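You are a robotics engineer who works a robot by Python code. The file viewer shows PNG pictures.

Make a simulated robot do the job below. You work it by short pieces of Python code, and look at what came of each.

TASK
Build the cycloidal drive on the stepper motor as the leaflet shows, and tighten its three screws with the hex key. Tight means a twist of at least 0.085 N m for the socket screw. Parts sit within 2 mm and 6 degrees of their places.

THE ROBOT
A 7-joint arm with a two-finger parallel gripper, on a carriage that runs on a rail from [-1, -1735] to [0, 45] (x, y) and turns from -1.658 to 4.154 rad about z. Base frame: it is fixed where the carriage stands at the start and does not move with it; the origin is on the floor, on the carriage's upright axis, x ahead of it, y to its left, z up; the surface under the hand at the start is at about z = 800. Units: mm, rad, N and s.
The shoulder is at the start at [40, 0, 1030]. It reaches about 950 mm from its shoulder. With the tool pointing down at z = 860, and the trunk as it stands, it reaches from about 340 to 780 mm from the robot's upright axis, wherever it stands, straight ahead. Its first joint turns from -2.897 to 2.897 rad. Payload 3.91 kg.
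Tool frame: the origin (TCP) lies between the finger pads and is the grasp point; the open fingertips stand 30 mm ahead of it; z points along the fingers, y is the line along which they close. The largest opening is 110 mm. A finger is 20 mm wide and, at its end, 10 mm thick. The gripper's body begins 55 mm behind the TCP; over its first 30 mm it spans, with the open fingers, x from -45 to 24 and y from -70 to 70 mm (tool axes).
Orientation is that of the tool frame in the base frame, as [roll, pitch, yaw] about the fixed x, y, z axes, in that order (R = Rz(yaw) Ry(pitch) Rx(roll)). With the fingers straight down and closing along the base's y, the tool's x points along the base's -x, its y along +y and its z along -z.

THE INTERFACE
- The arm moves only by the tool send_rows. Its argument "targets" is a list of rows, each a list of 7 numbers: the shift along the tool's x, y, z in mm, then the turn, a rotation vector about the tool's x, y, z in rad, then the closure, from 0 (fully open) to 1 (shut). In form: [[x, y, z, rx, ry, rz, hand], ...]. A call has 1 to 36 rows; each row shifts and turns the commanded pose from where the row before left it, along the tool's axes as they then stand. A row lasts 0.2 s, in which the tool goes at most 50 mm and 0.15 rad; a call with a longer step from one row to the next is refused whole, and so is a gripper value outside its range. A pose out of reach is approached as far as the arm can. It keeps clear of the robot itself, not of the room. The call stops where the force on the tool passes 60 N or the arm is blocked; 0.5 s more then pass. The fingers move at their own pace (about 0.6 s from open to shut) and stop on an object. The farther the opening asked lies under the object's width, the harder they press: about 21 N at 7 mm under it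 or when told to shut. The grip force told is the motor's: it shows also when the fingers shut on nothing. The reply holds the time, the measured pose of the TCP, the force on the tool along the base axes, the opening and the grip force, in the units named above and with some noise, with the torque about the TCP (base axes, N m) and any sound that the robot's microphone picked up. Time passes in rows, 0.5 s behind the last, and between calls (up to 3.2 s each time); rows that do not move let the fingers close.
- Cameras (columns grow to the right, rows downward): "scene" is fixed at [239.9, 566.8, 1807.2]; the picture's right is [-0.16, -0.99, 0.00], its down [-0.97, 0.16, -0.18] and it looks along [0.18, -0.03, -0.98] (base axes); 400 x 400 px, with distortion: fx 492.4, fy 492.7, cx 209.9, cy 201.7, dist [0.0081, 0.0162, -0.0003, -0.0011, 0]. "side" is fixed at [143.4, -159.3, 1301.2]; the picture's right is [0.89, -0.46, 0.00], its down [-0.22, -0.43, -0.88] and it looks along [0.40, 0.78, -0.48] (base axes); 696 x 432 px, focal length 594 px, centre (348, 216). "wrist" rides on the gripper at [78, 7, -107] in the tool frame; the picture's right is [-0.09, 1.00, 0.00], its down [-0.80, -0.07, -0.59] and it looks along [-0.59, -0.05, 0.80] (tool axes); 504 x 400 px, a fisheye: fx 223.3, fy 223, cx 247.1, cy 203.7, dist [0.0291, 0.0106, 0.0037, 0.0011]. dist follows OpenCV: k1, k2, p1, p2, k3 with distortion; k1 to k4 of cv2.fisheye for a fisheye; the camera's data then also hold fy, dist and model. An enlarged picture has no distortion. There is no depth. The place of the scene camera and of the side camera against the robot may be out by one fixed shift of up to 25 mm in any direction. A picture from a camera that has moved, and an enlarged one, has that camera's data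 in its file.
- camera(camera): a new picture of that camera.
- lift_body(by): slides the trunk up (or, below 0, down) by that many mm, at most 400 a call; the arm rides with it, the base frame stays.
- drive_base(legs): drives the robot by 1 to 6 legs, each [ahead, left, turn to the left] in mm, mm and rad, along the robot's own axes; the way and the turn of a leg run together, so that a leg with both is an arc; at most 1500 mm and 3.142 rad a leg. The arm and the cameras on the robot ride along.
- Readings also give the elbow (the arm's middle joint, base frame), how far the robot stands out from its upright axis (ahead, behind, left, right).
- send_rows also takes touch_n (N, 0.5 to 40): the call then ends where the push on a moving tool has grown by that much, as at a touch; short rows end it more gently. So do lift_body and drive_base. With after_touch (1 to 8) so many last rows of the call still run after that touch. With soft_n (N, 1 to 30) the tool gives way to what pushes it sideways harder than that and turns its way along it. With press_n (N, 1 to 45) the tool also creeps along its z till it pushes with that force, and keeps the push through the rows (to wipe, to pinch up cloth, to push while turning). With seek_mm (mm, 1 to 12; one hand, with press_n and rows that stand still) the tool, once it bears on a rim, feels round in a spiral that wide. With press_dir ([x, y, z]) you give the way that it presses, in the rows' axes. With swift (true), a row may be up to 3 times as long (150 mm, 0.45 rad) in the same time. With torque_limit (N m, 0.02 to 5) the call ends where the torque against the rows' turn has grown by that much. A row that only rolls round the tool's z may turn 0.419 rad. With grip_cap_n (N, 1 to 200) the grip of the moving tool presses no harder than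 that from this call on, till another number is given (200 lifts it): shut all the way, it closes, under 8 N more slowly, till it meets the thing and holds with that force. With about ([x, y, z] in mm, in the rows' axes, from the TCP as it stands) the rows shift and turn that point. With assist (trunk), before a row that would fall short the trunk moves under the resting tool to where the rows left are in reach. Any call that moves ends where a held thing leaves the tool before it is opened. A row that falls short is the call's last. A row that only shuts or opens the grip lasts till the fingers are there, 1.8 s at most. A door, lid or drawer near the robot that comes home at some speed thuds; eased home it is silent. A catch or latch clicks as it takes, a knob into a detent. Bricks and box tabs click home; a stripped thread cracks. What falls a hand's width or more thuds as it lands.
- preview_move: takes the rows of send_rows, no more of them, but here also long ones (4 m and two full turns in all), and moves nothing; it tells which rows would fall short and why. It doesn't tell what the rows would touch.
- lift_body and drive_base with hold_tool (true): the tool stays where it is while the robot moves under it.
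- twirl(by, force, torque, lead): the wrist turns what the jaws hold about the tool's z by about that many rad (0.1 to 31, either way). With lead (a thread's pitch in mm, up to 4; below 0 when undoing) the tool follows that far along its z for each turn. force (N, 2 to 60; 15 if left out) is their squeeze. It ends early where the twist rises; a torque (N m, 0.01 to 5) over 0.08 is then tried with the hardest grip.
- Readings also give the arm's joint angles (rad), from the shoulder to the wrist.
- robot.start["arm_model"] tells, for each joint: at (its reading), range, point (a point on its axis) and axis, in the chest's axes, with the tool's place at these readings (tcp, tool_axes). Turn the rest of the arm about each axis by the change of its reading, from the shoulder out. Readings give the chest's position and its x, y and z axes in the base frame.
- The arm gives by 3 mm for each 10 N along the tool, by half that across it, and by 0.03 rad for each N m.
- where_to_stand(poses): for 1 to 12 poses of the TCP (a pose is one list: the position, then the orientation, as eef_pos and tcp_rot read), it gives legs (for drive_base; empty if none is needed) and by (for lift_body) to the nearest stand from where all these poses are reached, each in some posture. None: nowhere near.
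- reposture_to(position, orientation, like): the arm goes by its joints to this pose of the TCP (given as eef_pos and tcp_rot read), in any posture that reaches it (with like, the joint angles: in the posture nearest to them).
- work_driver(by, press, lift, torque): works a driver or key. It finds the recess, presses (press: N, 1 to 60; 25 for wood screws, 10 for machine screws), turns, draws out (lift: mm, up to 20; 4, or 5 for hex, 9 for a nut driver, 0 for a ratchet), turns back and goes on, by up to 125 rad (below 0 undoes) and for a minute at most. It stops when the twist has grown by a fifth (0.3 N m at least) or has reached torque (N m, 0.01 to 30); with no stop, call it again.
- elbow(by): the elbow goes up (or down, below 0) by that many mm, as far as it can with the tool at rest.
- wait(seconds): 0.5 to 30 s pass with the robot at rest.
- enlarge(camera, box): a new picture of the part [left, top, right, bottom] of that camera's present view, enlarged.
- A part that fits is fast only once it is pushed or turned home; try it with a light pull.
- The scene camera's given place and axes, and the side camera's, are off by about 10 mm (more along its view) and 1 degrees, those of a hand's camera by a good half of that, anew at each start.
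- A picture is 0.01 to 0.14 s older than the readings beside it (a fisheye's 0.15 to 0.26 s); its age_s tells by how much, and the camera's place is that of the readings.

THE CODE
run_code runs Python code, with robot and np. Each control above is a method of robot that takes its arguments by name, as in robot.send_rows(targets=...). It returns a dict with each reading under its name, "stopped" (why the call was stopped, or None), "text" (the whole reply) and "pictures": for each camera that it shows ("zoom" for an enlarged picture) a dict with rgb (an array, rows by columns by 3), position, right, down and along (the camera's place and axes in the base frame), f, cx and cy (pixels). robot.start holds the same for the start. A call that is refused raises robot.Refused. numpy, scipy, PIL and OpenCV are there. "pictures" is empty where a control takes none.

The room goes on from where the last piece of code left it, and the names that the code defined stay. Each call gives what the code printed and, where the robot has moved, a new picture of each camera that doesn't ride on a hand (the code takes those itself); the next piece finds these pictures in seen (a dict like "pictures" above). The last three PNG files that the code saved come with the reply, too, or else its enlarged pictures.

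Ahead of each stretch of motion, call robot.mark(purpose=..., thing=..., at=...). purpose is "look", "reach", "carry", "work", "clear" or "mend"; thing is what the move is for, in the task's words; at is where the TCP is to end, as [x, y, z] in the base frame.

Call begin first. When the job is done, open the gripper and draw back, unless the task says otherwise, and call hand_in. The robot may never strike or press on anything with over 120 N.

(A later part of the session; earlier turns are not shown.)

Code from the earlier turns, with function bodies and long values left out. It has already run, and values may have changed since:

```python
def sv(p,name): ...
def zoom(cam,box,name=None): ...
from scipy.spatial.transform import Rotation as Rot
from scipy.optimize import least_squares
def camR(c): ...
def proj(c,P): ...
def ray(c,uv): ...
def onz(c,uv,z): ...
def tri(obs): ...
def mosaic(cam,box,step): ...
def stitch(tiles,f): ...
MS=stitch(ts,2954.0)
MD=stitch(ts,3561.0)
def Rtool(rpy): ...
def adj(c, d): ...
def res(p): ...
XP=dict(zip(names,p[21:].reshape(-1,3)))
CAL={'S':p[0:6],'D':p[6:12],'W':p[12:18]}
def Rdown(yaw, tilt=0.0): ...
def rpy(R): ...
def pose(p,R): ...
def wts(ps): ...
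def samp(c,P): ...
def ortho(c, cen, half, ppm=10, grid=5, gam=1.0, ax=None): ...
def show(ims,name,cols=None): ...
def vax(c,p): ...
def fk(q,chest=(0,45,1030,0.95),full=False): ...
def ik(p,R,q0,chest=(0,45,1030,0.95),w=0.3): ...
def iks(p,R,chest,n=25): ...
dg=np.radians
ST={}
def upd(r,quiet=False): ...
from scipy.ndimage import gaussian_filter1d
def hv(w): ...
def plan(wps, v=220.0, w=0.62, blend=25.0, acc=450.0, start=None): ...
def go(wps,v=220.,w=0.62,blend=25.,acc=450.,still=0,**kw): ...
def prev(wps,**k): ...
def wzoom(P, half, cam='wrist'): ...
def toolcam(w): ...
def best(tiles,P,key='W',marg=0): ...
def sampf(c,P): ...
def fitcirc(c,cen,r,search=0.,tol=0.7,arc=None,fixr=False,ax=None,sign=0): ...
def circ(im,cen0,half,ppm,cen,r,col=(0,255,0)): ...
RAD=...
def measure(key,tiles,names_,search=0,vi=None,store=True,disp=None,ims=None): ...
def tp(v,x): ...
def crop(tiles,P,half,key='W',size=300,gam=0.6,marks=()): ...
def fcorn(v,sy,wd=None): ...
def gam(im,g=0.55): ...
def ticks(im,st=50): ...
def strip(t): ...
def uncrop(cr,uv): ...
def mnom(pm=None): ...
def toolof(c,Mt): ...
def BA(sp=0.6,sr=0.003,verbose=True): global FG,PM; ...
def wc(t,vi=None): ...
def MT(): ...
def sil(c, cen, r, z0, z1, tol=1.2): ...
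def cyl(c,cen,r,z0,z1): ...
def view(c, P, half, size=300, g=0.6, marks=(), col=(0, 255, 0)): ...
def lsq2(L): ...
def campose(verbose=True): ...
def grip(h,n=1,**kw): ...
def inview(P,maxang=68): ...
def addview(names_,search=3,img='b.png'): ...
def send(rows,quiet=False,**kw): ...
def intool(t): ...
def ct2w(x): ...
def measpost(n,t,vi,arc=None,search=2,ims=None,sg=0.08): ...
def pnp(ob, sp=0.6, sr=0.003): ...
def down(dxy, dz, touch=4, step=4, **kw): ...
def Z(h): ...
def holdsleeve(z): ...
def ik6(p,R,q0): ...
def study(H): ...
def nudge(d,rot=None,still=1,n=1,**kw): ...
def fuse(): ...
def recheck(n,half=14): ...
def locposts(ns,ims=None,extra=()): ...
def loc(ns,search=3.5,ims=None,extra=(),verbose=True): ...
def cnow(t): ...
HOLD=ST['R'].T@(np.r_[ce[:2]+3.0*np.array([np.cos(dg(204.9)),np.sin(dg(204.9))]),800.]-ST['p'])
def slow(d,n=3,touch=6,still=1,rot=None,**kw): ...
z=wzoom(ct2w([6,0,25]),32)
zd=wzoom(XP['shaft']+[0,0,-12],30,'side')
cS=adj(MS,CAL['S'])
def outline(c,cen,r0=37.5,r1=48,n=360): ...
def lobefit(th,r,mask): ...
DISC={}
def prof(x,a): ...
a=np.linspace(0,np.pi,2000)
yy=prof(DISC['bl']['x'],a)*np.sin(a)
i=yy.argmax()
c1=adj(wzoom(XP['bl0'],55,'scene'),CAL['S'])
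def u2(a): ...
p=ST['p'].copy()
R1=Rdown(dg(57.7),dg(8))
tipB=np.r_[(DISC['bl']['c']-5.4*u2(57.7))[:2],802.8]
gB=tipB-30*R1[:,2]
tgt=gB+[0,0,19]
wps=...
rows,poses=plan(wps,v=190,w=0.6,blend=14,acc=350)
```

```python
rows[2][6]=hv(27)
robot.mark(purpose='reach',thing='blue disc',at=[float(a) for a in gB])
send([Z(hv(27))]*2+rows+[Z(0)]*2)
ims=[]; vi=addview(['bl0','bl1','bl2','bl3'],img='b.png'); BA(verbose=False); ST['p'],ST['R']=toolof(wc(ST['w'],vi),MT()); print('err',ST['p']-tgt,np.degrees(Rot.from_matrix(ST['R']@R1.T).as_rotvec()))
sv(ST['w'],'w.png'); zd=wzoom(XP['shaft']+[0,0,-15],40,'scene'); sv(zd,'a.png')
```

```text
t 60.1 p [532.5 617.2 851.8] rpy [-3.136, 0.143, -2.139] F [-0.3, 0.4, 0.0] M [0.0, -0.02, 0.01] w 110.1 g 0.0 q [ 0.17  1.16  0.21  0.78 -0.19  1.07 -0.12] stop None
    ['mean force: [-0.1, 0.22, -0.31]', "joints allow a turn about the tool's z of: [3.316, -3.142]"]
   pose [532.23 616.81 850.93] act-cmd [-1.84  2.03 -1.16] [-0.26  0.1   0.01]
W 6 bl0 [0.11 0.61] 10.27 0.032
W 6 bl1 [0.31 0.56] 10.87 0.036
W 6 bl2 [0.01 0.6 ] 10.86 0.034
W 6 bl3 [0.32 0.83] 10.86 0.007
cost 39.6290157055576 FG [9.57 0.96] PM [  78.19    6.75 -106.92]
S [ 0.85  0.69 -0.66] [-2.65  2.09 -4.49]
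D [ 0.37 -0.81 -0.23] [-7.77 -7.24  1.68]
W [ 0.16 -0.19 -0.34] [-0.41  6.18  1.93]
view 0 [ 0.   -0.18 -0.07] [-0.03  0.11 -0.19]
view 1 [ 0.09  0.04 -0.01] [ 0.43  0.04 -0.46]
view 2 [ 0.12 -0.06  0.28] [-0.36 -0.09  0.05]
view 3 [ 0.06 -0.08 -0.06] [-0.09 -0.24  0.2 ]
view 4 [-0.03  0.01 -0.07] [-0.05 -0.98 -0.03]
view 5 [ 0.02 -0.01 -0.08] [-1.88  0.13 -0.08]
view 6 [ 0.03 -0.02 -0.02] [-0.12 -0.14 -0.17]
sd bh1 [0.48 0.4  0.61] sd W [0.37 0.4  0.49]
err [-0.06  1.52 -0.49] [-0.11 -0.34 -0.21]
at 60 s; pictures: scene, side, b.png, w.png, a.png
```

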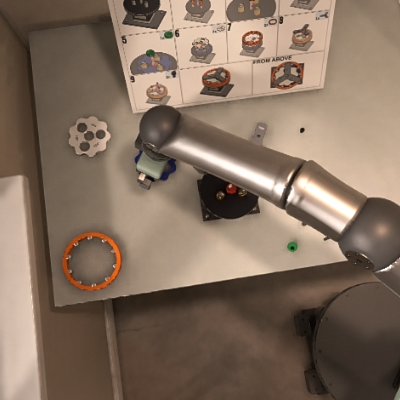

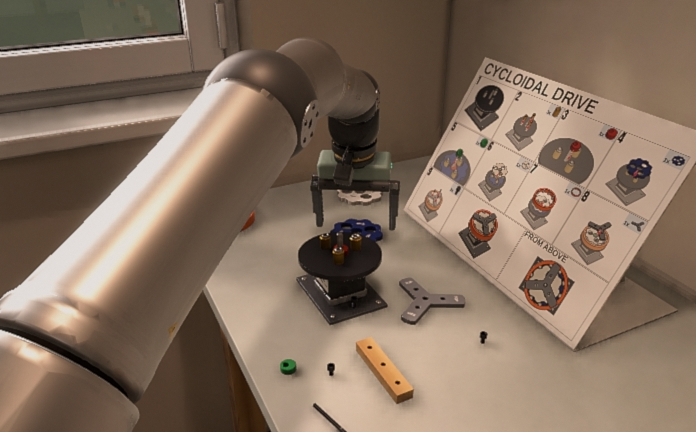

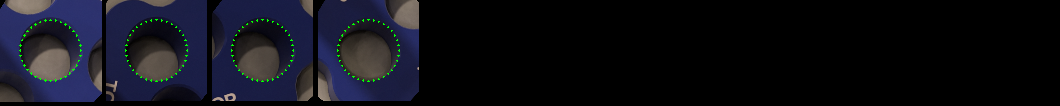

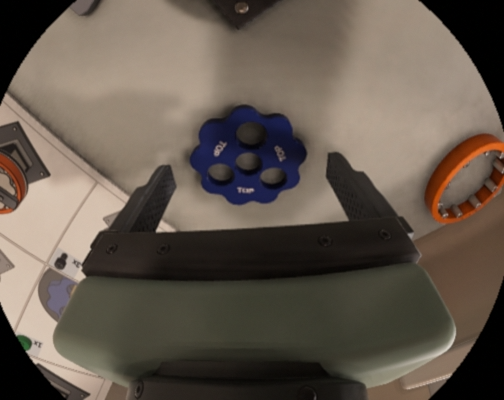

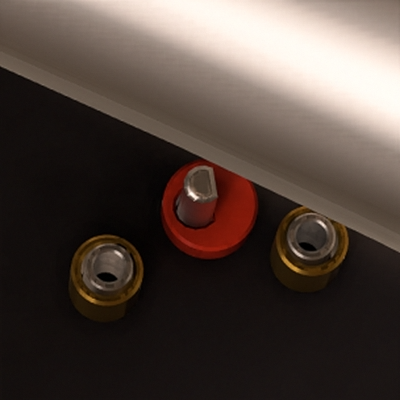

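```python
slow(gB-ST['p']+[0,0,-0.3],n=4,rot=-0.7*Rot.from_matrix(ST['R']@R1.T).as_rotvec())
loc(['bl0','bl1','bl2','bl3'],verbose=False); print('err',ST['p']-gB,np.degrees(Rot.from_matrix(ST['R']@R1.T).as_rotvec()))
if abs(ST['p'][2]-gB[2])<2:
    send([Z(hv(100)),Z(hv(94)),Z(1.0),Z(1.0)])
    fuse(); print(ST['p'])
sv(ST['w'],'w.png'); zd=wzoom(XP['bl0'],60,'side'); sv(zd,'a.png')
```

```text
t 61.4 p [532.5 613.6 831.7] rpy [3.14, 0.14, -2.138] F [0.7, 0.4, 0.0] M [-0.01, 0.02, 0.0] w 110.1 g 0.0 q [ 0.18  1.19  0.21  0.79 -0.19  1.04 -0.13] stop None
    ["joints allow a turn about the tool's z of: [3.491, -3.142]"]
   pose [532.83 614.36 831.51] act-cmd [-1.3   0.99 -1.77] [-0.19  0.28 -0.12]
   pnp [ 0.03 -0.   -0.02] [-0.13 -0.32 -0.11] res 0.24
err [ 0.44 -1.07 -1.19] [ 0.04  0.09 -0.18]
t 63.0 p [532.6 613.7 831.4] rpy [3.138, 0.14, -2.138] F [-0.4, 0.5, 0.4] M [0.01, 0.02, 0.01] w 88.7 g 20.9 q [ 0.18  1.19  0.21  0.79 -0.19  1.04 -0.13] stop None
    ['mean force: [0.08, 0.34, -0.2]', "joints allow a turn about the tool's z of: [3.491, -3.142]"]
   pose [532.9  614.37 831.2 ] act-cmd [-1.23  1.   -2.08] [-0.18  0.3  -0.12]
[532.75 614.03 831.3 ]
at 63 s; pictures: scene, side, w.png, a.png
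```

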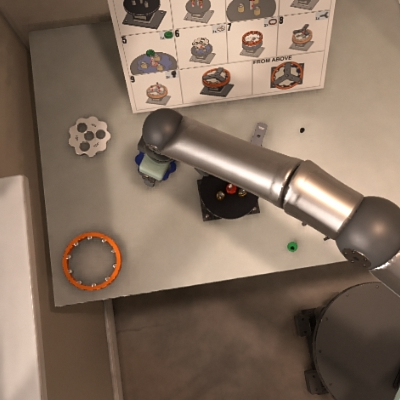

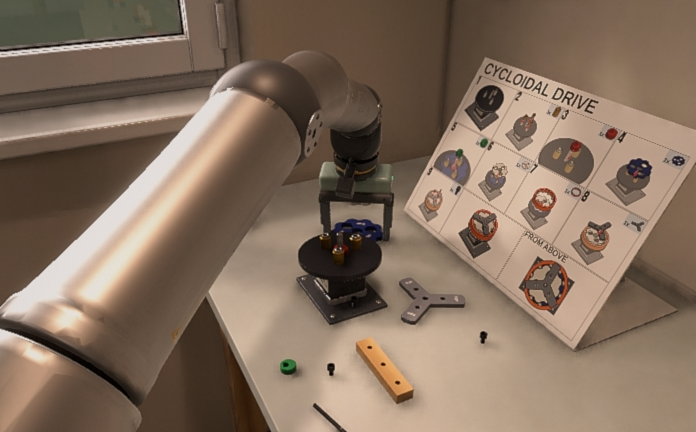

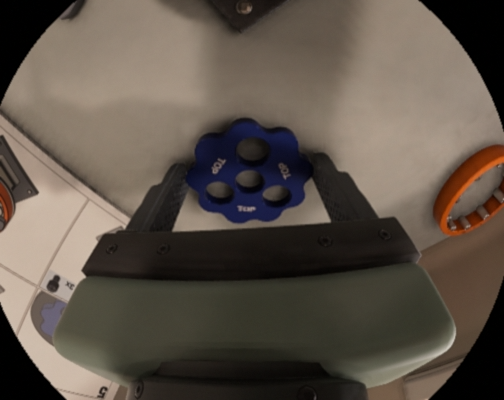

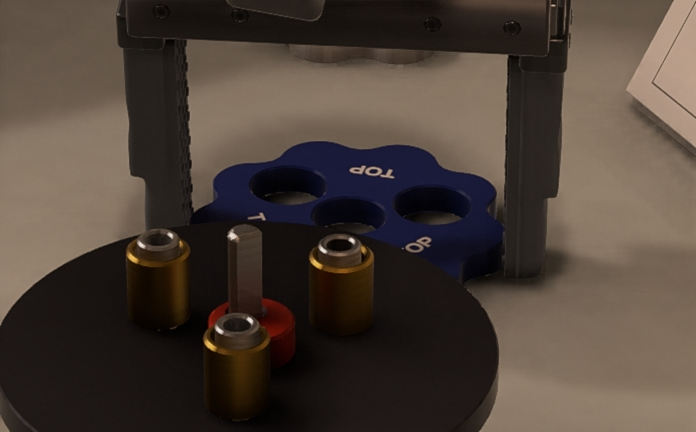

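```python
def heldholes(k,guess,search=2.0,ims=None):
    # hole centres of a held flat part in the tool frame; guess: dict name->tool point ; plane normal in tool = NRM
    out={}
    ax0=np.cross([0,1.,0],NRM); ax0/=np.linalg.norm(ax0); ax=(ax0,np.cross(NRM,ax0))
    for n,x in guess.items():
        t=wzoom(ct2w(x),RAD[n]+7); c=intool(t); cen,r,rms=fitcirc(c,x,RAD[n]-.2,search,0.5,ax=ax); out[n]=cen; print('  ',n,cen,cen-x,round(r,2),round(rms,3))
        if ims is not None: hf=RAD[n]*1.5; ims.append(view(c,cen,hf,140,0.7,[cen+r*(np.cos(a)*ax[0]+np.sin(a)*ax[1]) for a in np.linspace(0,6.28,30)]))
    return out
def pattern(H,k):
    P=np.array([ct2w(H[k+str(i)]) for i in range(4)]); ce=P.mean(0); an=(np.degrees(np.arctan2(P[1:,1]-ce[1],P[1:,0]-ce[0]))+60)%120-60
    return ce,an
ST['p']=np.array([532.75,614.0,831.32]); NRM=ST['R'].T@[0,0,1.]
HB=heldholes('bl',{n:ST['R'].T@(XP[n]-ST['p']) for n in ('bl0','bl1','bl2','bl3')}); ce,an=pattern(HB,'bl'); print(ce,an)
MC=(XP['postA']+XP['postB']+XP['postC'])/3; pa=np.mean([(np.degrees(np.arctan2(*(XP[n]-MC)[1::-1]))+60)%120-60 for n in ('postA','postB','postC')]); print(MC,pa)
p=ST['p'].copy(); R1=Rot.from_euler('z',dg(pa-an.mean())).as_matrix()@ST['R']; HOLD=ST['R'].T@(np.r_[ce[:2],800.]-p); print(HOLD)
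tgt=np.r_[MC[:2]+[0,-1.0],897.]-R1@HOLD
robot.mark(purpose='carry',thing='blue disc',at=[float(a) for a in tgt+[0,-2,-27]])
wps=[(p+[-3,-4,45],None),(p+[-22,-32,118],None),(tgt+[0,0,24],R1),(tgt,None)]
print(np.array([a[0] for a in plan(wps,v=170,blend=20,acc=350)[1]]))
go(wps,v=170,blend=20,acc=350,still=2)
z=wzoom(np.r_[MC[:2],895],62); sv(z,'a.png'); zd=wzoom(np.r_[MC[:2],890],62,'side'); sv(zd,'b.png'); sv(ST['w'],'w.png')
```

```text
bl0 [-7.25  0.01 24.21] [ 0.29 -0.98 -0.04] 10.3 0.032
   bl1 [-22.68  18.74  26.46] [ 0.23 -1.04 -0.04] 10.91 0.015
   bl2 [-15.56 -22.76  25.33] [ 0.27 -0.89 -0.04] 10.88 0.04
   bl3 [16.47  4.09 20.89] [ 0.12 -1.03 -0.02] 10.89 0.008
[538.35 622.96 808.35] [-12.27 -12.29 -12.12]
[440.28 485.13 890.06] 0.06534307508874804
[-6.09 -0.   32.49]
[[532.31 613.42 837.88]
 [531.   611.66 857.55]
 [526.77 605.61 887.62]
 [519.01 594.17 917.59]
 [510.45 581.59 945.5 ]
 [493.18 556.41 950.03]
 [474.5  529.2  950.79]
 [455.82 502.   951.55]
 [439.28 477.92 950.08]
 [436.74 474.22 934.88]
 [436.72 474.18 928.32]]
t 65.7 p [434.8 473.9 929.9] rpy [3.139, 0.141, -1.923] F [-0.5, 0.5, 0.0] M [-0.02, 0.02, 0.03] w 88.7 g 20.8 q [ 0.4   0.61  0.33  1.66 -0.17  0.78 -0.34] stop None
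    ['mean force: [-0.03, 0.17, -0.63]', "joints allow a turn about the tool's z of: [4.189, -3.316]"]
   pose [435.2  474.39 929.52] act-cmd [-2.62  1.29  0.19] [-0.12  0.23  0.02]
   err [-1.52  0.2   1.2 ] [ 0.04 -0.09  0.13]
at 66 s; pictures: scene, side, a.png, b.png, w.png
```

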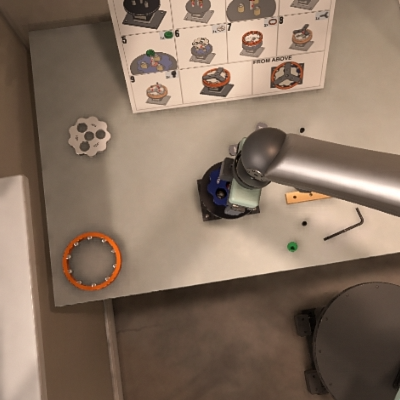

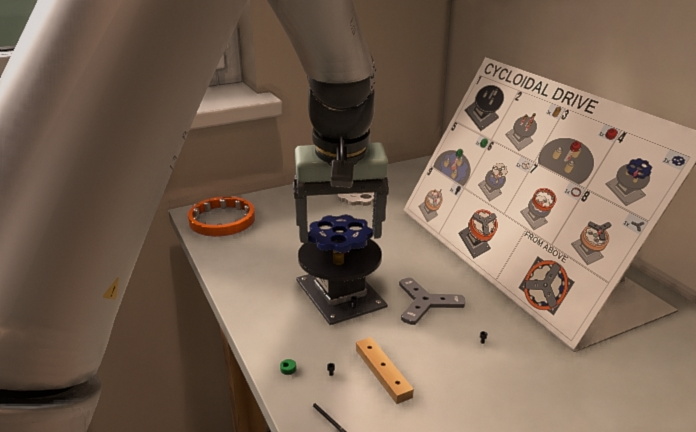

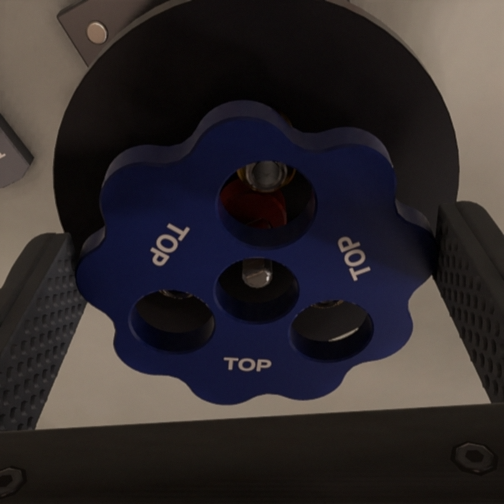

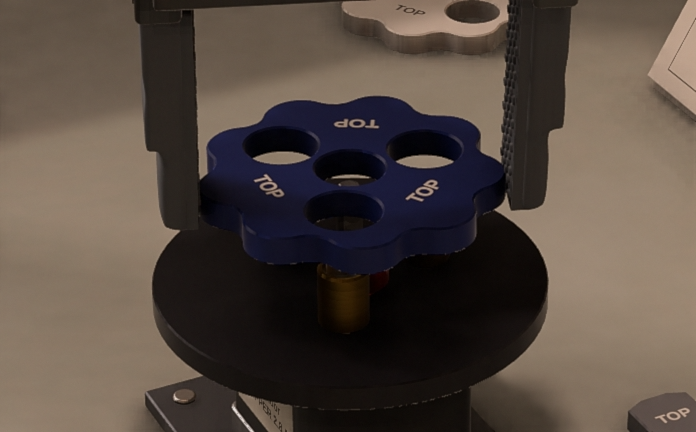

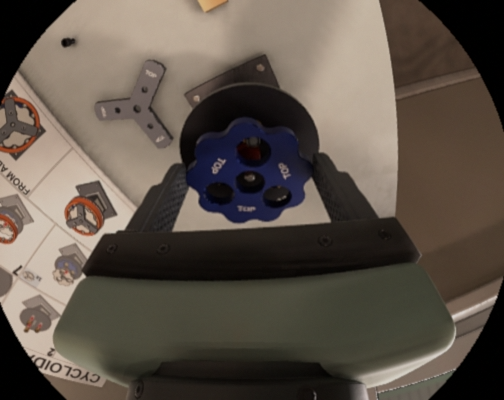

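```python
cS=adj(MS,CAL['S']); cD=adj(MD,CAL['D'])
print(fitcirc(cS,np.r_[MC[:2],869.4],57,0,1.0,arc=(-100,80)), fitcirc(cD,np.r_[MC[:2],869.4],57,0,1.5,arc=(95,165),fixr=True))
HB2=heldholes('bl',HB,search=1.0)
ims=[]; loc(['st0','st1','st2','st3','postA'],ims=ims); show(ims,'b.png')
c=cnow(z); hd=70; print('rim',fitcirc(c,np.r_[MC[:2],869.4],57,0,1.0,arc=(hd+95,hd+265)))
ce,an=pattern(HB2,'bl'); print('disc centre',ce-MC,an)
cz=adj(zd,CAL['D']); 
for n in HB2: P=ct2w(HB2[n]); print(n,fitcirc(cz,P,RAD[n]-.2,0,0.9,arc=(150,340),fixr=True)[0]-P)
```

```text
(array([440.24, 485.16, 869.4 ]), np.float64(58.683599237015), np.float64(0.02662969984967857)) (array([438.84, 485.71, 869.4 ]), 57, np.float64(0.10489130485448517))
   bl0 [-7.29  0.06 24.22] [-0.04  0.05  0.01] 10.27 0.003
   bl1 [-22.71  18.81  26.46] [-0.02  0.07  0.  ] 10.89 0.04
   bl2 [-15.63 -22.71  25.34] [-0.07  0.04  0.01] 10.84 0.023
   bl3 [16.41  4.14 20.9 ] [-0.06  0.05  0.01] 10.88 0.007
   st0 [-2.29  0.21] 4.56 0.058 
   st1 [-2.3   0.12] 3.52 0.059 
   st2 [-2.35  0.28] 3.46 0.035 
   st3 [-2.19  0.25] 3.59 0.053 
   postA [-1.43  0.44] 5.01 0.032 
   pnp [-0.11 -0.09 -0.22] [-1.07 -0.06 -0.09] res 0.37
rim (array([441.06, 487.97, 869.4 ]), np.float64(59.602886652453904), np.float64(0.31804173520612605))
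disc centre [-0.24 -1.17 16.7 ] [0.31 0.26 0.4 ]
bl0 [-0.09 -0.05  0.  ]
bl1 [-0.18 -0.17  0.  ]
bl2 [-0.24 -0.56  0.  ]
bl3 [-0.25 -0.23  0.  ]
at 66 s; pictures: b.png
```

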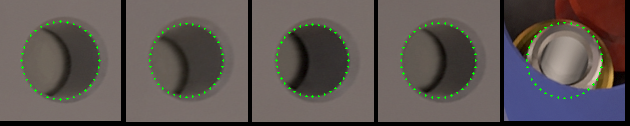

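```python
HB=HB2; R=ST['R']; rw=lambda d:[float(a) for a in np.r_[ST['R'].T@np.array(d,float),0,0,0,ST['h']]]
send([rw([0,0,-4.2])]*3+[rw([0.1,-0.5,-2.0])]*2+[Z(1.0)],touch_n=5)
ims=[]; loc(['postA','postB','postC','st1'],ims=ims); show(ims,'b.png'); ce,an=pattern(HB,'bl'); print('disc centre',ce-MC,an,'bottom',ce[2]-8.4)
z=wzoom(np.r_[MC[:2],885],45); sv(z,'a.png')
```

```text
t 67.3 p [437.7 472.3 912.9] rpy [3.139, 0.141, -1.923] F [0.0, -0.3, -0.2] M [0.0, -0.01, 0.0] w 88.7 g 20.9 q [ 0.39  0.63  0.32  1.67 -0.18  0.75 -0.34] stop None
    ["joints allow a turn about the tool's z of: [4.189, -3.316]"]
   pose [438.29 473.44 913.54] act-cmd [0.28 1.31 0.81] [-0.    0.17 -0.04]
   postA [0.72 0.96] 5.01 0.043 
   postB [1.01 1.08] 5.08 0.004 
   postC [0.77 1.5 ] 5.09 0.004 
   st1 [0.51 0.33] 3.49 0.048 
   pnp [ 0.02 -0.04 -0.19] [ 0.46 -1.05  0.42] res 0.65
disc centre [ 1.11 -1.95 -0.54] [0.27 0.22 0.36] bottom 881.1225675123659
at 67 s; pictures: scene, side, b.png, a.png
```

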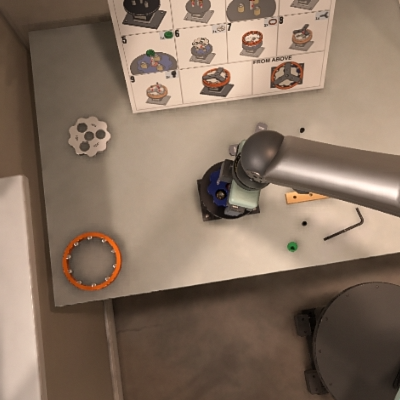

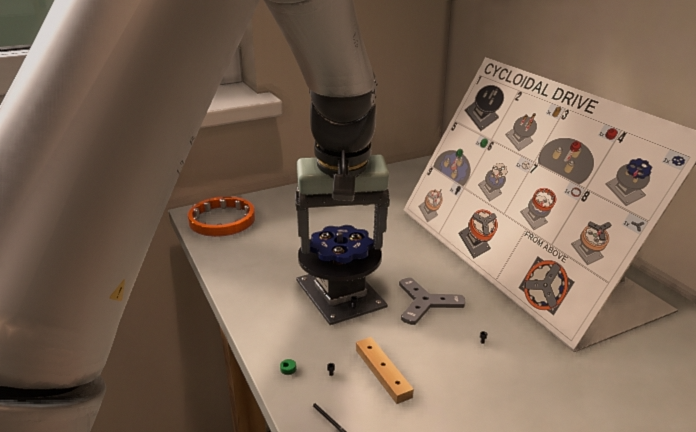

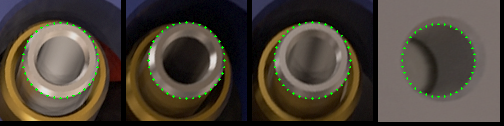

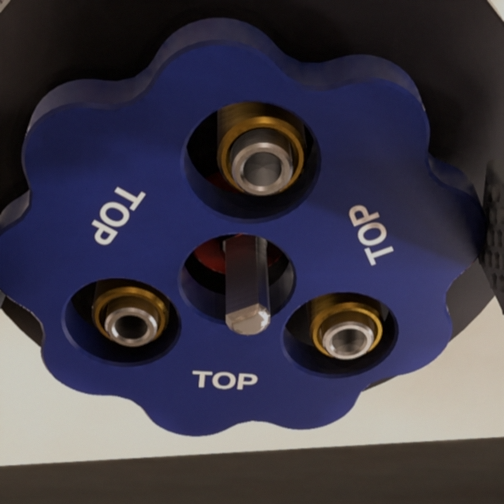

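```python
send([rw([-0.9,-0.9,-0.8]),Z(1.0)]+[rw([0,0,-2.8])]*4,touch_n=7)
ims=[]; loc(['postA','postB','postC'],verbose=False); HB2=heldholes('bl',HB,search=1.0); ce,an=pattern(HB2,'bl'); print('disc centre',ce-MC,an,'bottom',ce[2]-8.4)
z=wzoom(np.r_[MC[:2],880],45); sv(z,'a.png'); zd=wzoom(np.r_[MC[:2],880],55,'side'); sv(zd,'b.png')
```

```text
t 68.8 p [437.9 472.4 901.9] rpy [3.138, 0.14, -1.921] F [-2.5, -0.6, 0.8] M [-0.03, 0.06, 0.0] w 88.7 g 21.0 q [ 0.39  0.65  0.31  1.67 -0.18  0.73 -0.34] stop None
    ["joints allow a turn about the tool's z of: [4.189, -3.316]"]
   pose [437.16 472.74 901.98] act-cmd [0.04 1.5  1.25] [-0.09  0.36  0.04]
   pnp [-0.   -0.08 -0.09] [-0.64 -0.25 -0.76] res 0.54
   bl0 [-7.28  0.01 24.22] [ 0.01 -0.05 -0.  ] 10.23 0.028
   bl1 [-22.74  18.76  26.46] [-0.03 -0.05  0.  ] 10.86 0.047
   bl2 [-15.64 -22.71  25.34] [-0.02  0.    0.  ] 10.86 0.033
   bl3 [16.41  4.12 20.9 ] [-0.   -0.01  0.  ] 10.87 0.048
disc centre [  0.89  -3.35 -10.68] [0.18 0.24 0.31] bottom 870.9791729831826
at 69 s; pictures: scene, side, a.png, b.png
```

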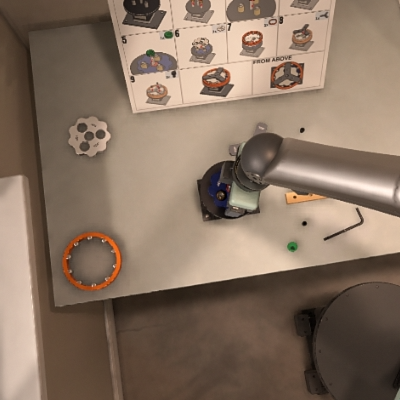

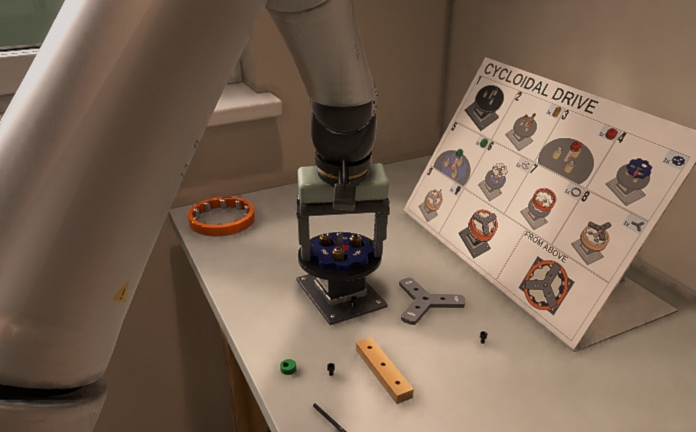

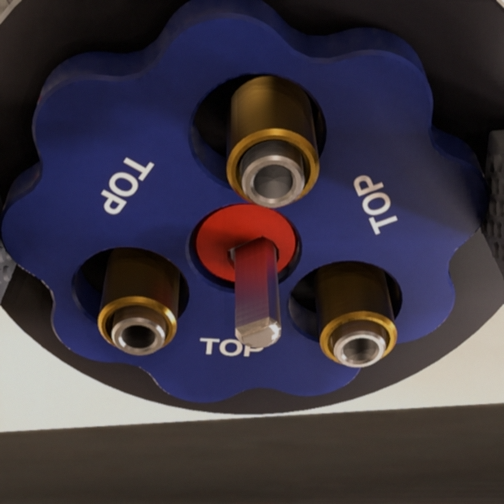

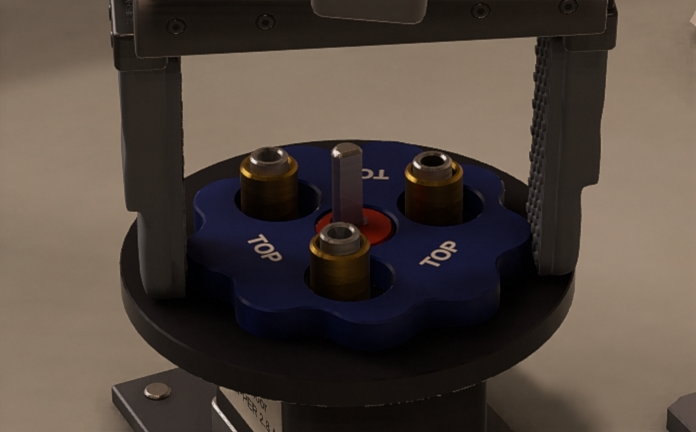

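```python
for n in ('bl0','bl1','bl2','bl3','red'): RAD.setdefault(n,10)
c1,c2=recheck('green'); print(fitcirc(c2,XP['green'],9.8,0,0.9,arc=(-20,150),fixr=True),XP['green'])
p=ST['p'].copy(); p0=p+[-0.5,0,-0.8]
robot.mark(purpose='clear',thing='blue disc',at=[float(a) for a in p+[0,0,45]])
R1=Rdown(dg(75.1)); gG=np.r_[XP['green'][:2],832.4]-R1@[-6.6,0,0]; tgt=gG+[0,0,20]
wps=[(p+[0,0,48],None,hv(100)),(p+[-40,-36,50],None,hv(34)),(tgt+[14,12,84],R1),(tgt+[0,0,40],None),(tgt,None)]
rows,poses=plan(wps,v=200,blend=20,acc=400,start=(p0,ST['R'])); print(np.array([np.r_[a[0],110*(1-r_[6])] for a,r_ in zip(poses,rows)]))
```

```text
(array([315.61, 372.12, 807.59]), 9.8, np.float64(0.04677382589983381)) [315.38 372.2  807.59]
[[437.19 471.75 908.86 100.  ]
 [437.4  471.74 930.8  100.  ]
 [425.7  461.03 950.87  34.  ]
 [397.28 435.64 951.65  34.  ]
 [368.32 411.48 945.66  34.  ]
 [339.34 387.48 938.99  34.  ]
 [320.96 372.05 915.24  34.  ]
 [313.78 365.9  881.64  34.  ]
 [313.68 365.82 859.72  34.  ]
 [313.68 365.82 852.4   34.  ]]
at 69 s; pictures: 456_zoom.png, 457_zoom.png
```

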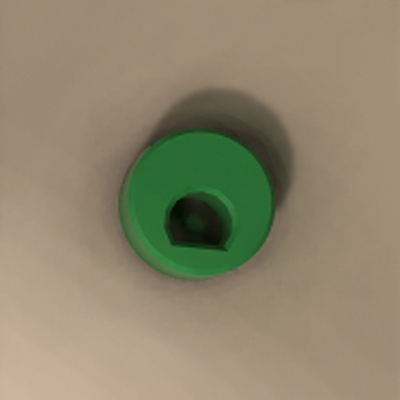

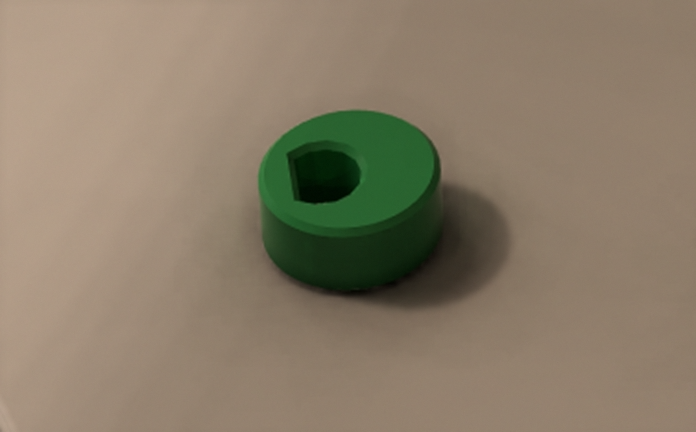

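```python
rows[2][6]=hv(100)
robot.mark(purpose='reach',thing='green cam',at=[float(a) for a in gG])
send([rw([-0.5,0,-0.8]),Z(hv(100)),Z(hv(100))]+rows+[Z(hv(34))]*1)
loc(['green','bh1','bh2','bh3']); print('err',ST['p']-tgt)
d=gG-ST['p']; ST['h']=hv(30); slow(d,n=4)
ims=[]; loc(['green','bh1','bh2','bh3'],ims=ims); show(ims,'b.png'); print('err',ST['p']-gG,'cam in tool',ST['R'].T@(XP['green']-ST['p']))
z=wzoom(XP['green'],22); sv(z,'a.png')
```

```text
t 72.0 p [311.8 366.7 847.9] rpy [-3.137, 0.0, -1.837] F [0.2, 0.3, 0.4] M [0.01, 0.01, 0.0] w 34.0 g 0.0 q [ 0.37  0.48  0.3   2.18 -0.29  0.51 -0.25] stop None
    ["joints allow a turn about the tool's z of: [4.538, -3.491]"]
   pose [312.17 368.34 848.67] act-cmd [-1.15  2.79 -1.31] [-0.22  0.08 -0.28]
   green [-0.05  1.23] 9.99 0.003 
   bh1 [0.06 1.08] 3.36 0.001 
   bh2 [0.04 1.03] 3.37 0.001 
   bh3 [-0.02  0.9 ] 3.37 0.001 
   pnp [ 0.06 -0.03 -0.06] [-0.38 -0.8  -0.23] res 0.57
err [-1.39  1.53 -4.09]
t 73.4 p [313.5 365.2 834.7] rpy [-3.139, -0.001, -1.827] F [1.1, 1.0, 0.7] M [0.02, -0.01, 0.01] w 30.2 g 0.0 q [ 0.36  0.52  0.28  2.18 -0.31  0.48 -0.24] stop None
    ["joints allow a turn about the tool's z of: [4.538, -3.491]"]
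   pose [313.84 367.53 833.61] act-cmd [-0.89  3.43 -0.45] [-0.19  0.05  0.25]
   green [-0.45  0.76] 9.95 0.026 
   bh1 [-0.68  0.67] 3.35 0.002 
   bh2 [-0.72  0.73] 3.36 0.002 
   bh3 [-0.78  0.74] 3.35 0.002 
   pnp [ 0.04 -0.05 -0.07] [-0.55 -0.33 -0.4 ] res 0.46
err [0.59 0.95 1.3 ] cam in tool [-5.55  0.43 26.1 ]
at 73 s; pictures: scene, side, b.png, a.png
```

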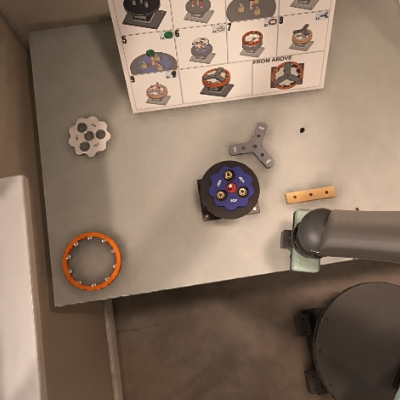

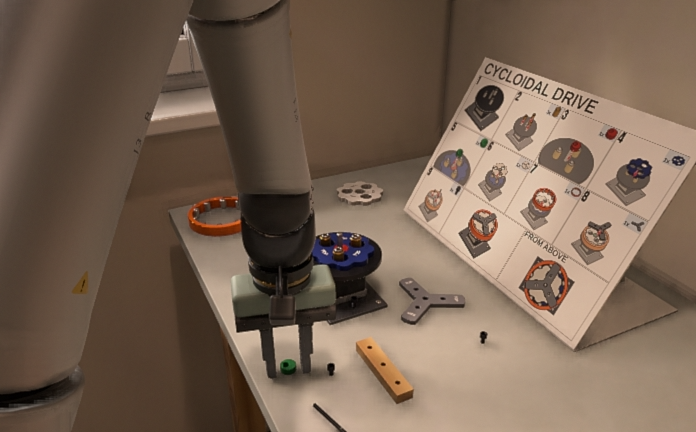

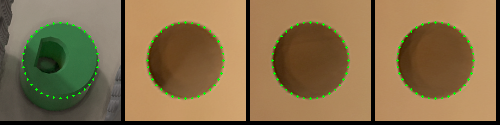

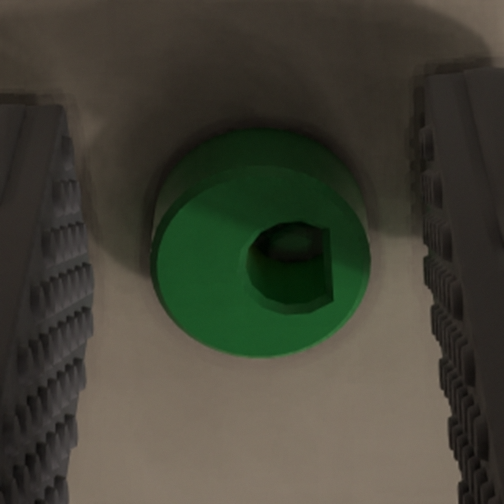

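```python
send([[0.7,0.3,1.2,0,0,0,hv(25)],Z(hv(25)),Z(1.0),Z(1.0)])
loc(['bh1','bh2','bh3'],verbose=False)
z=wzoom(ct2w([-6,0,25]),16); c=cnow(z); ce,r_,rms=fitcirc(c,XP['green'],9.87,2,0.4); print(ce,r_,rms,'in tool',ST['R'].T@(ce-ST['p']))
show([circ(ortho(c,ce+[0,0,.6],13,20,2,0.6),ce,13,20,ce,9.3)],'a.png')
```

```text
t 74.4 p [314.4 364.6 833. ] rpy [-3.139, -0.001, -1.827] F [0.3, -1.0, -0.9] M [0.0, -0.04, 0.05] w 18.9 g 21.4 q [ 0.36  0.52  0.28  2.18 -0.31  0.47 -0.24] stop None
    ['mean force: [0.19, 0.08, 0.14]', "joints allow a turn about the tool's z of: [4.538, -3.491]"]
   pose [314.66 364.86 832.7 ] act-cmd [ 0.39  1.36 -0.16] [-0.12  0.04  0.26]
   pnp [ 0.    0.01 -0.08] [ 0.02  0.49 -0.31] res 0.24
[316.48 371.97 807.59] 9.927194766160689 0.05462573259009922 in tool [-7.1   0.13 25.65]
at 74 s; pictures: scene, side, a.png
```

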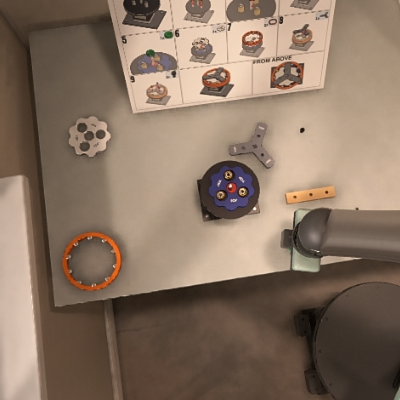

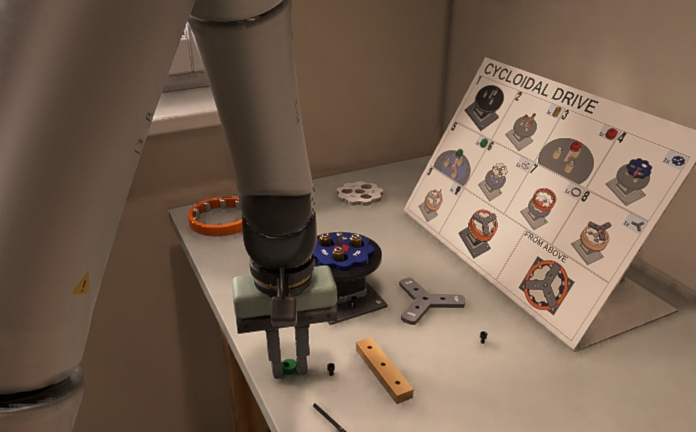

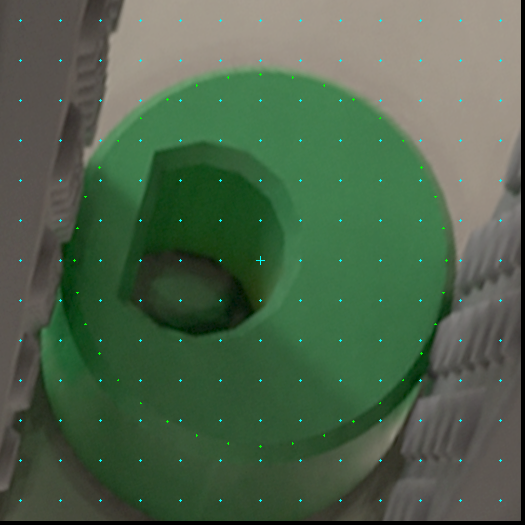

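```python
HOLD=ST['R'].T@(np.r_[(ce+3.0*u2(165.8))[:2],800.]-ST['p']); print(HOLD); XP['shaft']=np.r_[MC[:2],899.5]
c1=adj(wzoom(np.r_[MC[:2],885],40,'scene'),CAL['S']); c2=adj(wzoom(np.r_[MC[:2],885],40,'side'),CAL['D'])
show([ortho(c1,XP['shaft'],7,24,2,0.7),ortho(c2,XP['shaft'],7,24,2,0.7),ortho(c1,np.r_[MC[:2],878.4],42,4,0,0.7)],'a.png')
print(fitcirc(c1,np.r_[MC[:2]+[0,-3],877.8],9.8,1.5,0.4)[0]-MC)
```

```text
[-7.07  3.16 33.23]
[  0.49  -3.   -12.26]
at 74 s; pictures: a.png
```

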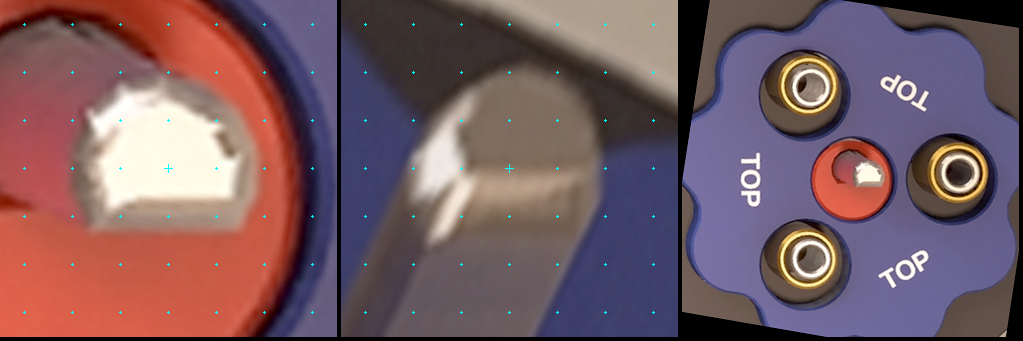

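```python
c1=adj(wzoom(np.r_[MC[:2],880],14,'scene'),CAL['S']); c2=adj(wzoom(np.r_[MC[:2],880],20,'side'),CAL['D'])
def stretch(im,lo=1,hi=99):
    a,b=np.percentile(im,[lo,hi]); return np.clip((im.astype(float)-a)/(b-a)*255,0,255).astype(np.uint8)
show([ortho(c1,np.r_[MC[:2]+[0,-2],878.4],12,20,2,0.8),ortho(c2,np.r_[MC[:2]+[0,-2],878.4],12,20,2,0.6)],'a.png')
```

```text
at 74 s; pictures: a.png
```

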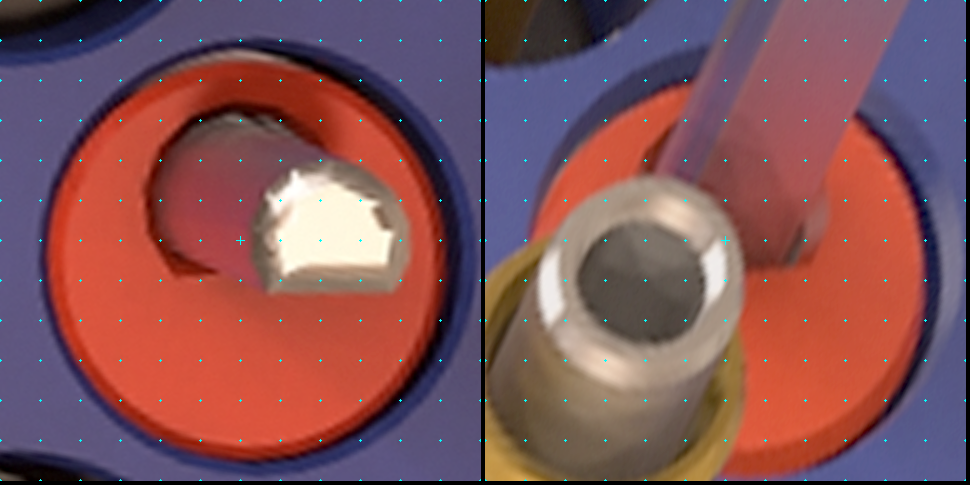

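```python
XP['shaft'][2]=900.1
p=ST['p'].copy(); R1=Rot.from_euler('z',dg(104.2)).as_matrix()@ST['R']; tgt=XP['shaft']+[0,0,9]-R1@HOLD
robot.mark(purpose='carry',thing='green cam',at=[float(a) for a in tgt-[0,0,30]])
wps=[(p+[0,0,45],None),(np.r_[p[:2]+[50,45],952],Rdown(dg(120))),(tgt+[0,0,16],R1),(tgt,None)]
print(np.array([a[0] for a in plan(wps,v=200,w=0.7,blend=22)[1]])[::2])
go(wps,v=200,w=0.7,blend=22,still=2)
ims=[]; loc(['postA','postB','postC'],ims=ims); e=ct2w(HOLD)-XP['shaft']; print('hole - shaft',e,np.degrees(Rot.from_matrix(ST['R']@R1.T).as_rotvec()))
z=wzoom(XP['shaft']+[0,0,0],28); c=cnow(z); zd=wzoom(XP['shaft']+[0,0,5],25,'side'); cz=adj(zd,CAL['D']); cb=ct2w(HOLD+[0,-3,0])
mk=[cyl(c,cb,9.87,cb[2]+.6,cb[2]+7.7),cyl(c,XP['shaft'],4,878.4,899.1)]
show([view(c,XP['shaft']+[0,0,-3],20,450,0.7,mk),view(cz,XP['shaft']+[0,0,5],20,450,0.7,mk)],'a.png'); show(ims,'b.png')
```

```text
[[314.7  365.07 841.96]
 [321.15 370.87 887.75]
 [338.85 386.8  913.86]
 [356.55 402.73 939.97]
 [376.53 421.23 952.91]
 [398.45 441.91 954.59]
 [420.38 462.59 956.27]
 [442.13 483.11 957.88]
 [447.41 488.09 942.34]]
t 78.3 p [447.5 487.1 941.9] rpy [-3.139, 0.0, -0.012] F [0.1, -0.5, -0.1] M [0.01, 0.01, -0.04] w 18.9 g 21.1 q [ 0.59  0.78  0.73  1.47 -0.55  1.1  -1.98] stop None
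    ['mean force: [0.41, 0.38, -0.1]', "joints allow a turn about the tool's z of: [5.934, -1.222]"]
   pose [445.97 486.57 940.72] act-cmd [-1.71  1.07 -1.53] [-0.2  -0.06  0.04]
   err [-1.43 -1.52 -1.62] [-0.06 -0.05 -0.29]
   postA [ 1.   -2.58] 4.97 0.059 
   postB [-1.44 -0.32] 5.03 0.003 
   postC [-2.25 -1.76] 5.25 0.087 REJECTED
   pnp [-0.25 -0.91  1.75] [-0.02 -0.95 -2.02] res 8.23
hole - shaft [-0.04  0.33  8.84] [-0.33  0.25 -2.23]
at 78 s; pictures: scene, side, a.png, b.png
```

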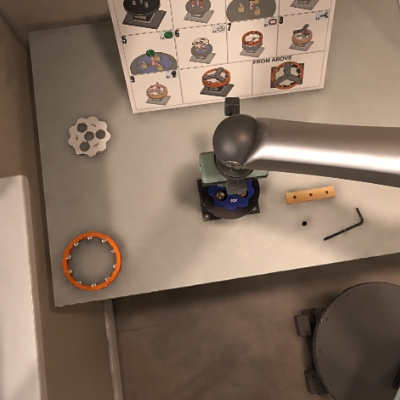

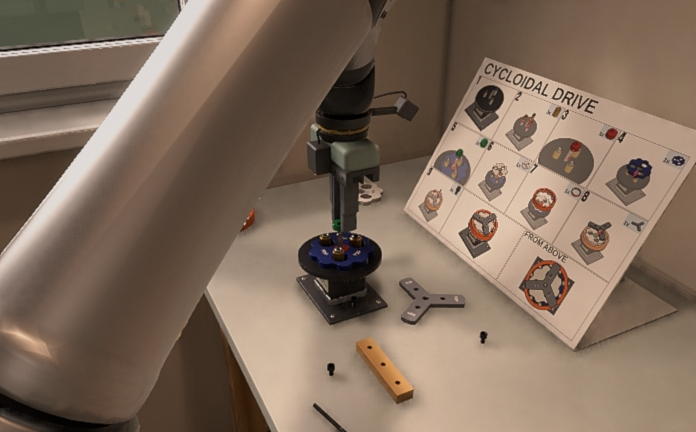

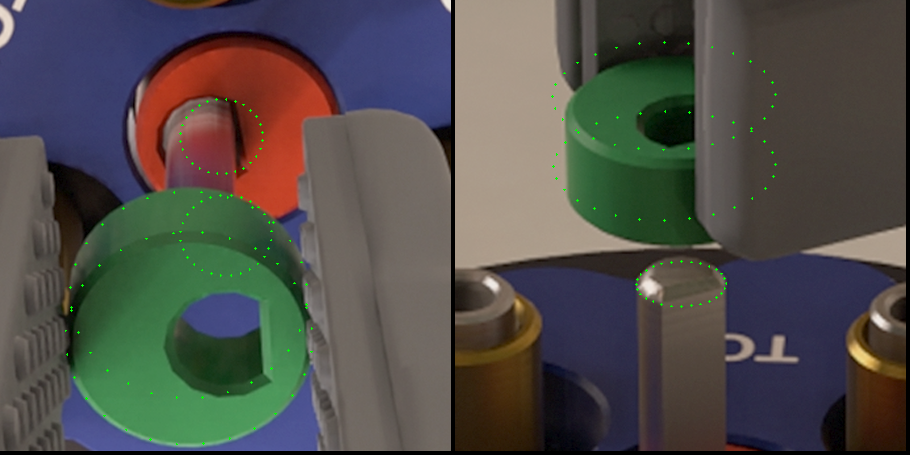

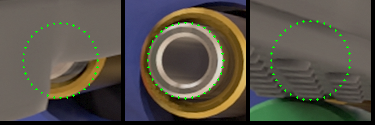

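```python
ims=[]; loc(['postB','st0','st1','st2','st3'],ims=ims); e=ct2w(HOLD)-XP['shaft']; print('hole - shaft',e,np.degrees(Rot.from_matrix(ST['R']@R1.T).as_rotvec()))
c=cnow(z); cb=ct2w(HOLD+[0,-3,0])
mk=[cyl(c,cb,9.87,cb[2]+.6,cb[2]+7.7),cyl(c,XP['shaft'],4,878.4,899.1)]
show([view(c,XP['shaft']+[0,0,-3],20,450,0.7,mk),view(cz,XP['shaft']+[0,0,5],20,450,0.7,mk)],'a.png'); show(ims,'b.png')
show([ortho(cnow(wzoom(np.r_[MC[:2],878],14)),np.r_[MC[:2]+[0,-2],878.4],12,20,2,0.7)],'c.png')
```

```text
postB [-1.44 -0.32] 5.03 0.003 
   st0 [-1.64  0.25] 4.06 0.115 REJECTED
   st1 [-1.64 -0.02] 3.26 0.064 
   st2 [-1.45 -0.61] 3.66 0.055 
   st3 [-1.35 -0.57] 3.68 0.054 
   pnp [ 0.12 -0.04 -0.01] [-0.31 -0.9  -0.35] res 1.75
hole - shaft [-0.14 -1.2   6.95] [-0.03 -0.18 -0.31]
at 78 s; pictures: a.png, b.png, c.png
```

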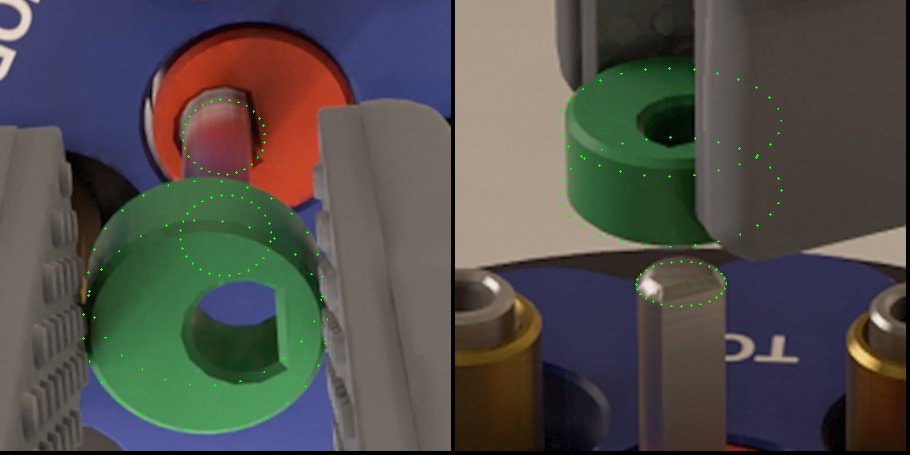

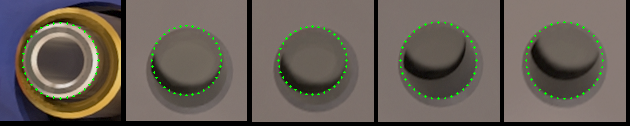

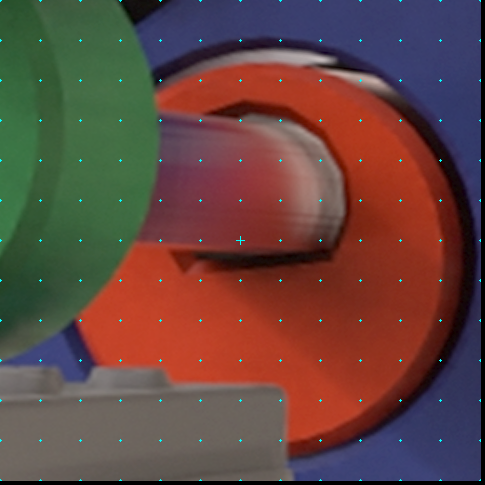

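```python
slow([-0.3,0.9,-4.8],n=3)
def chkcam():
    loc(['postB','st2','st3'],verbose=False); e=ct2w(HOLD)-XP['shaft']
    z=wzoom(XP['shaft']+[0,0,0],24); c=cnow(z); zd=wzoom(XP['shaft']+[0,0,5],25,'side'); cz=adj(zd,CAL['D']); cb=ct2w(HOLD+[0,-3,0])
    a0,_=vax(cz,cb); d=np.arange(-12,-7.5,.03); P=cb+np.linspace(1.5,6,20)[:,None,None]*np.array([0,0,1.])+d[None,:,None]*a0
    G=np.linalg.norm(gaussian_filter1d(sampf(cz,P).mean(0),4,axis=0,order=1),axis=1); print('hole - shaft',e,'side says lateral +',round(d[G.argmax()]+9.8,2),a0)
    mk=[cyl(c,cb,9.87,cb[2]+.6,cb[2]+7.7),cyl(c,XP['shaft'],4,878.4,899.1)]
    show([view(c,XP['shaft']+[0,0,0],17,380,0.7,mk),view(cz,XP['shaft']+[0,0,3],17,380,0.7,mk)],'a.png'); return e
e=chkcam()
```

```text
t 79.3 p [446.9 486.3 937.9] rpy [-3.139, 0.0, -0.012] F [0.2, 1.0, 0.2] M [0.0, 0.01, 0.0] w 18.9 g 20.8 q [ 0.59  0.79  0.72  1.47 -0.56  1.09 -1.98] stop None
    ["joints allow a turn about the tool's z of: [5.934, -1.222]"]
   pose [445.67 486.71 937.37] act-cmd [-1.7   0.3  -0.09] [-0.24 -0.16  0.1 ]
   pnp [ 0.02 -0.11  0.04] [-1.   -0.9   0.04] res 0.69
hole - shaft [-0.8  -0.18  3.43] side says lateral + 0.5 [ 0.9  -0.43  0.  ]
at 79 s; pictures: scene, side, a.png
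```

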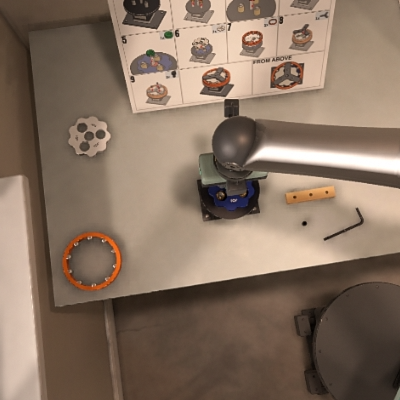

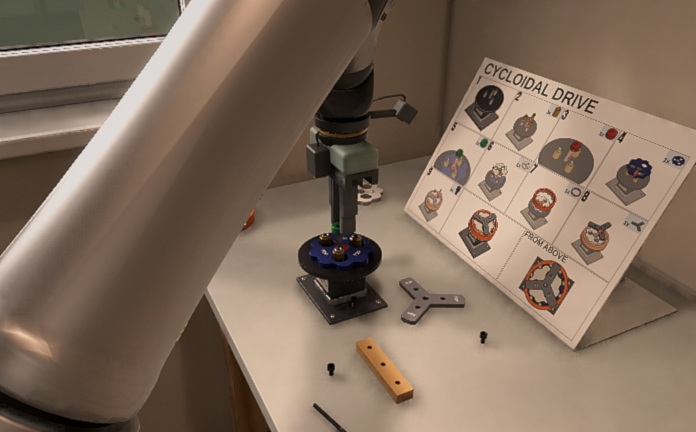

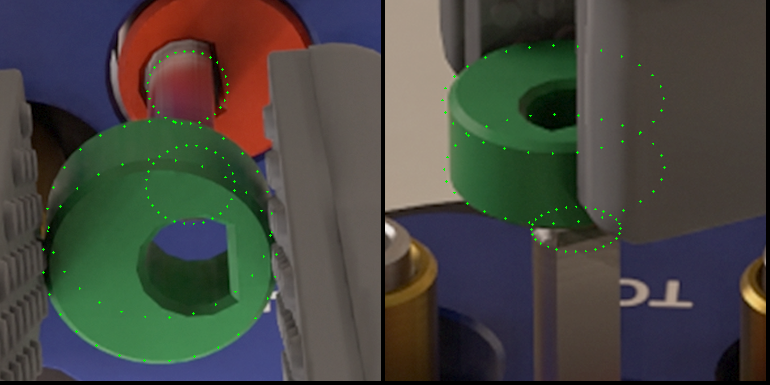

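```python
slow([0,0.1,-26.2],n=7,touch=6,still=0)
loc(['postB','st2','st3'],verbose=False); print('bottom',ct2w(HOLD))
z=wzoom(ct2w([-3,0,25]),32); zd=wzoom(XP['shaft']+[0,0,-12],30,'side'); sv(z,'a.png'); sv(zd,'b.png')
```

```text
t 81.6 p [446.8 488.  911.6] rpy [-3.131, 0.004, -0.013] F [0.5, 0.7, 1.2] M [0.01, 0.0, 0.02] w 18.9 g 20.4 q [ 0.59  0.82  0.71  1.49 -0.57  1.04 -1.97] stop stopped in row 7: the force on the tool changed by as much as was asked; the commanded pose now lies on the row's line, as far along as the tool got
    ["joints allow a turn about the tool's z of: [5.934, -1.222]", "stopped in row 7: the force on the tool changed by as much as was asked; the commanded pose now lies on the row's line, as far along as the tool got"]
   pose [446.39 486.8  911.22] act-cmd [-0.89  0.21 -0.03] [ 0.2   0.05 -0.03]
   pnp [ 0.03 -0.05 -0.02] [-0.86 -0.26 -0.27] res 0.44
bottom [439.77 485.04 878.  ]
at 82 s; pictures: scene, side, a.png, b.png
```

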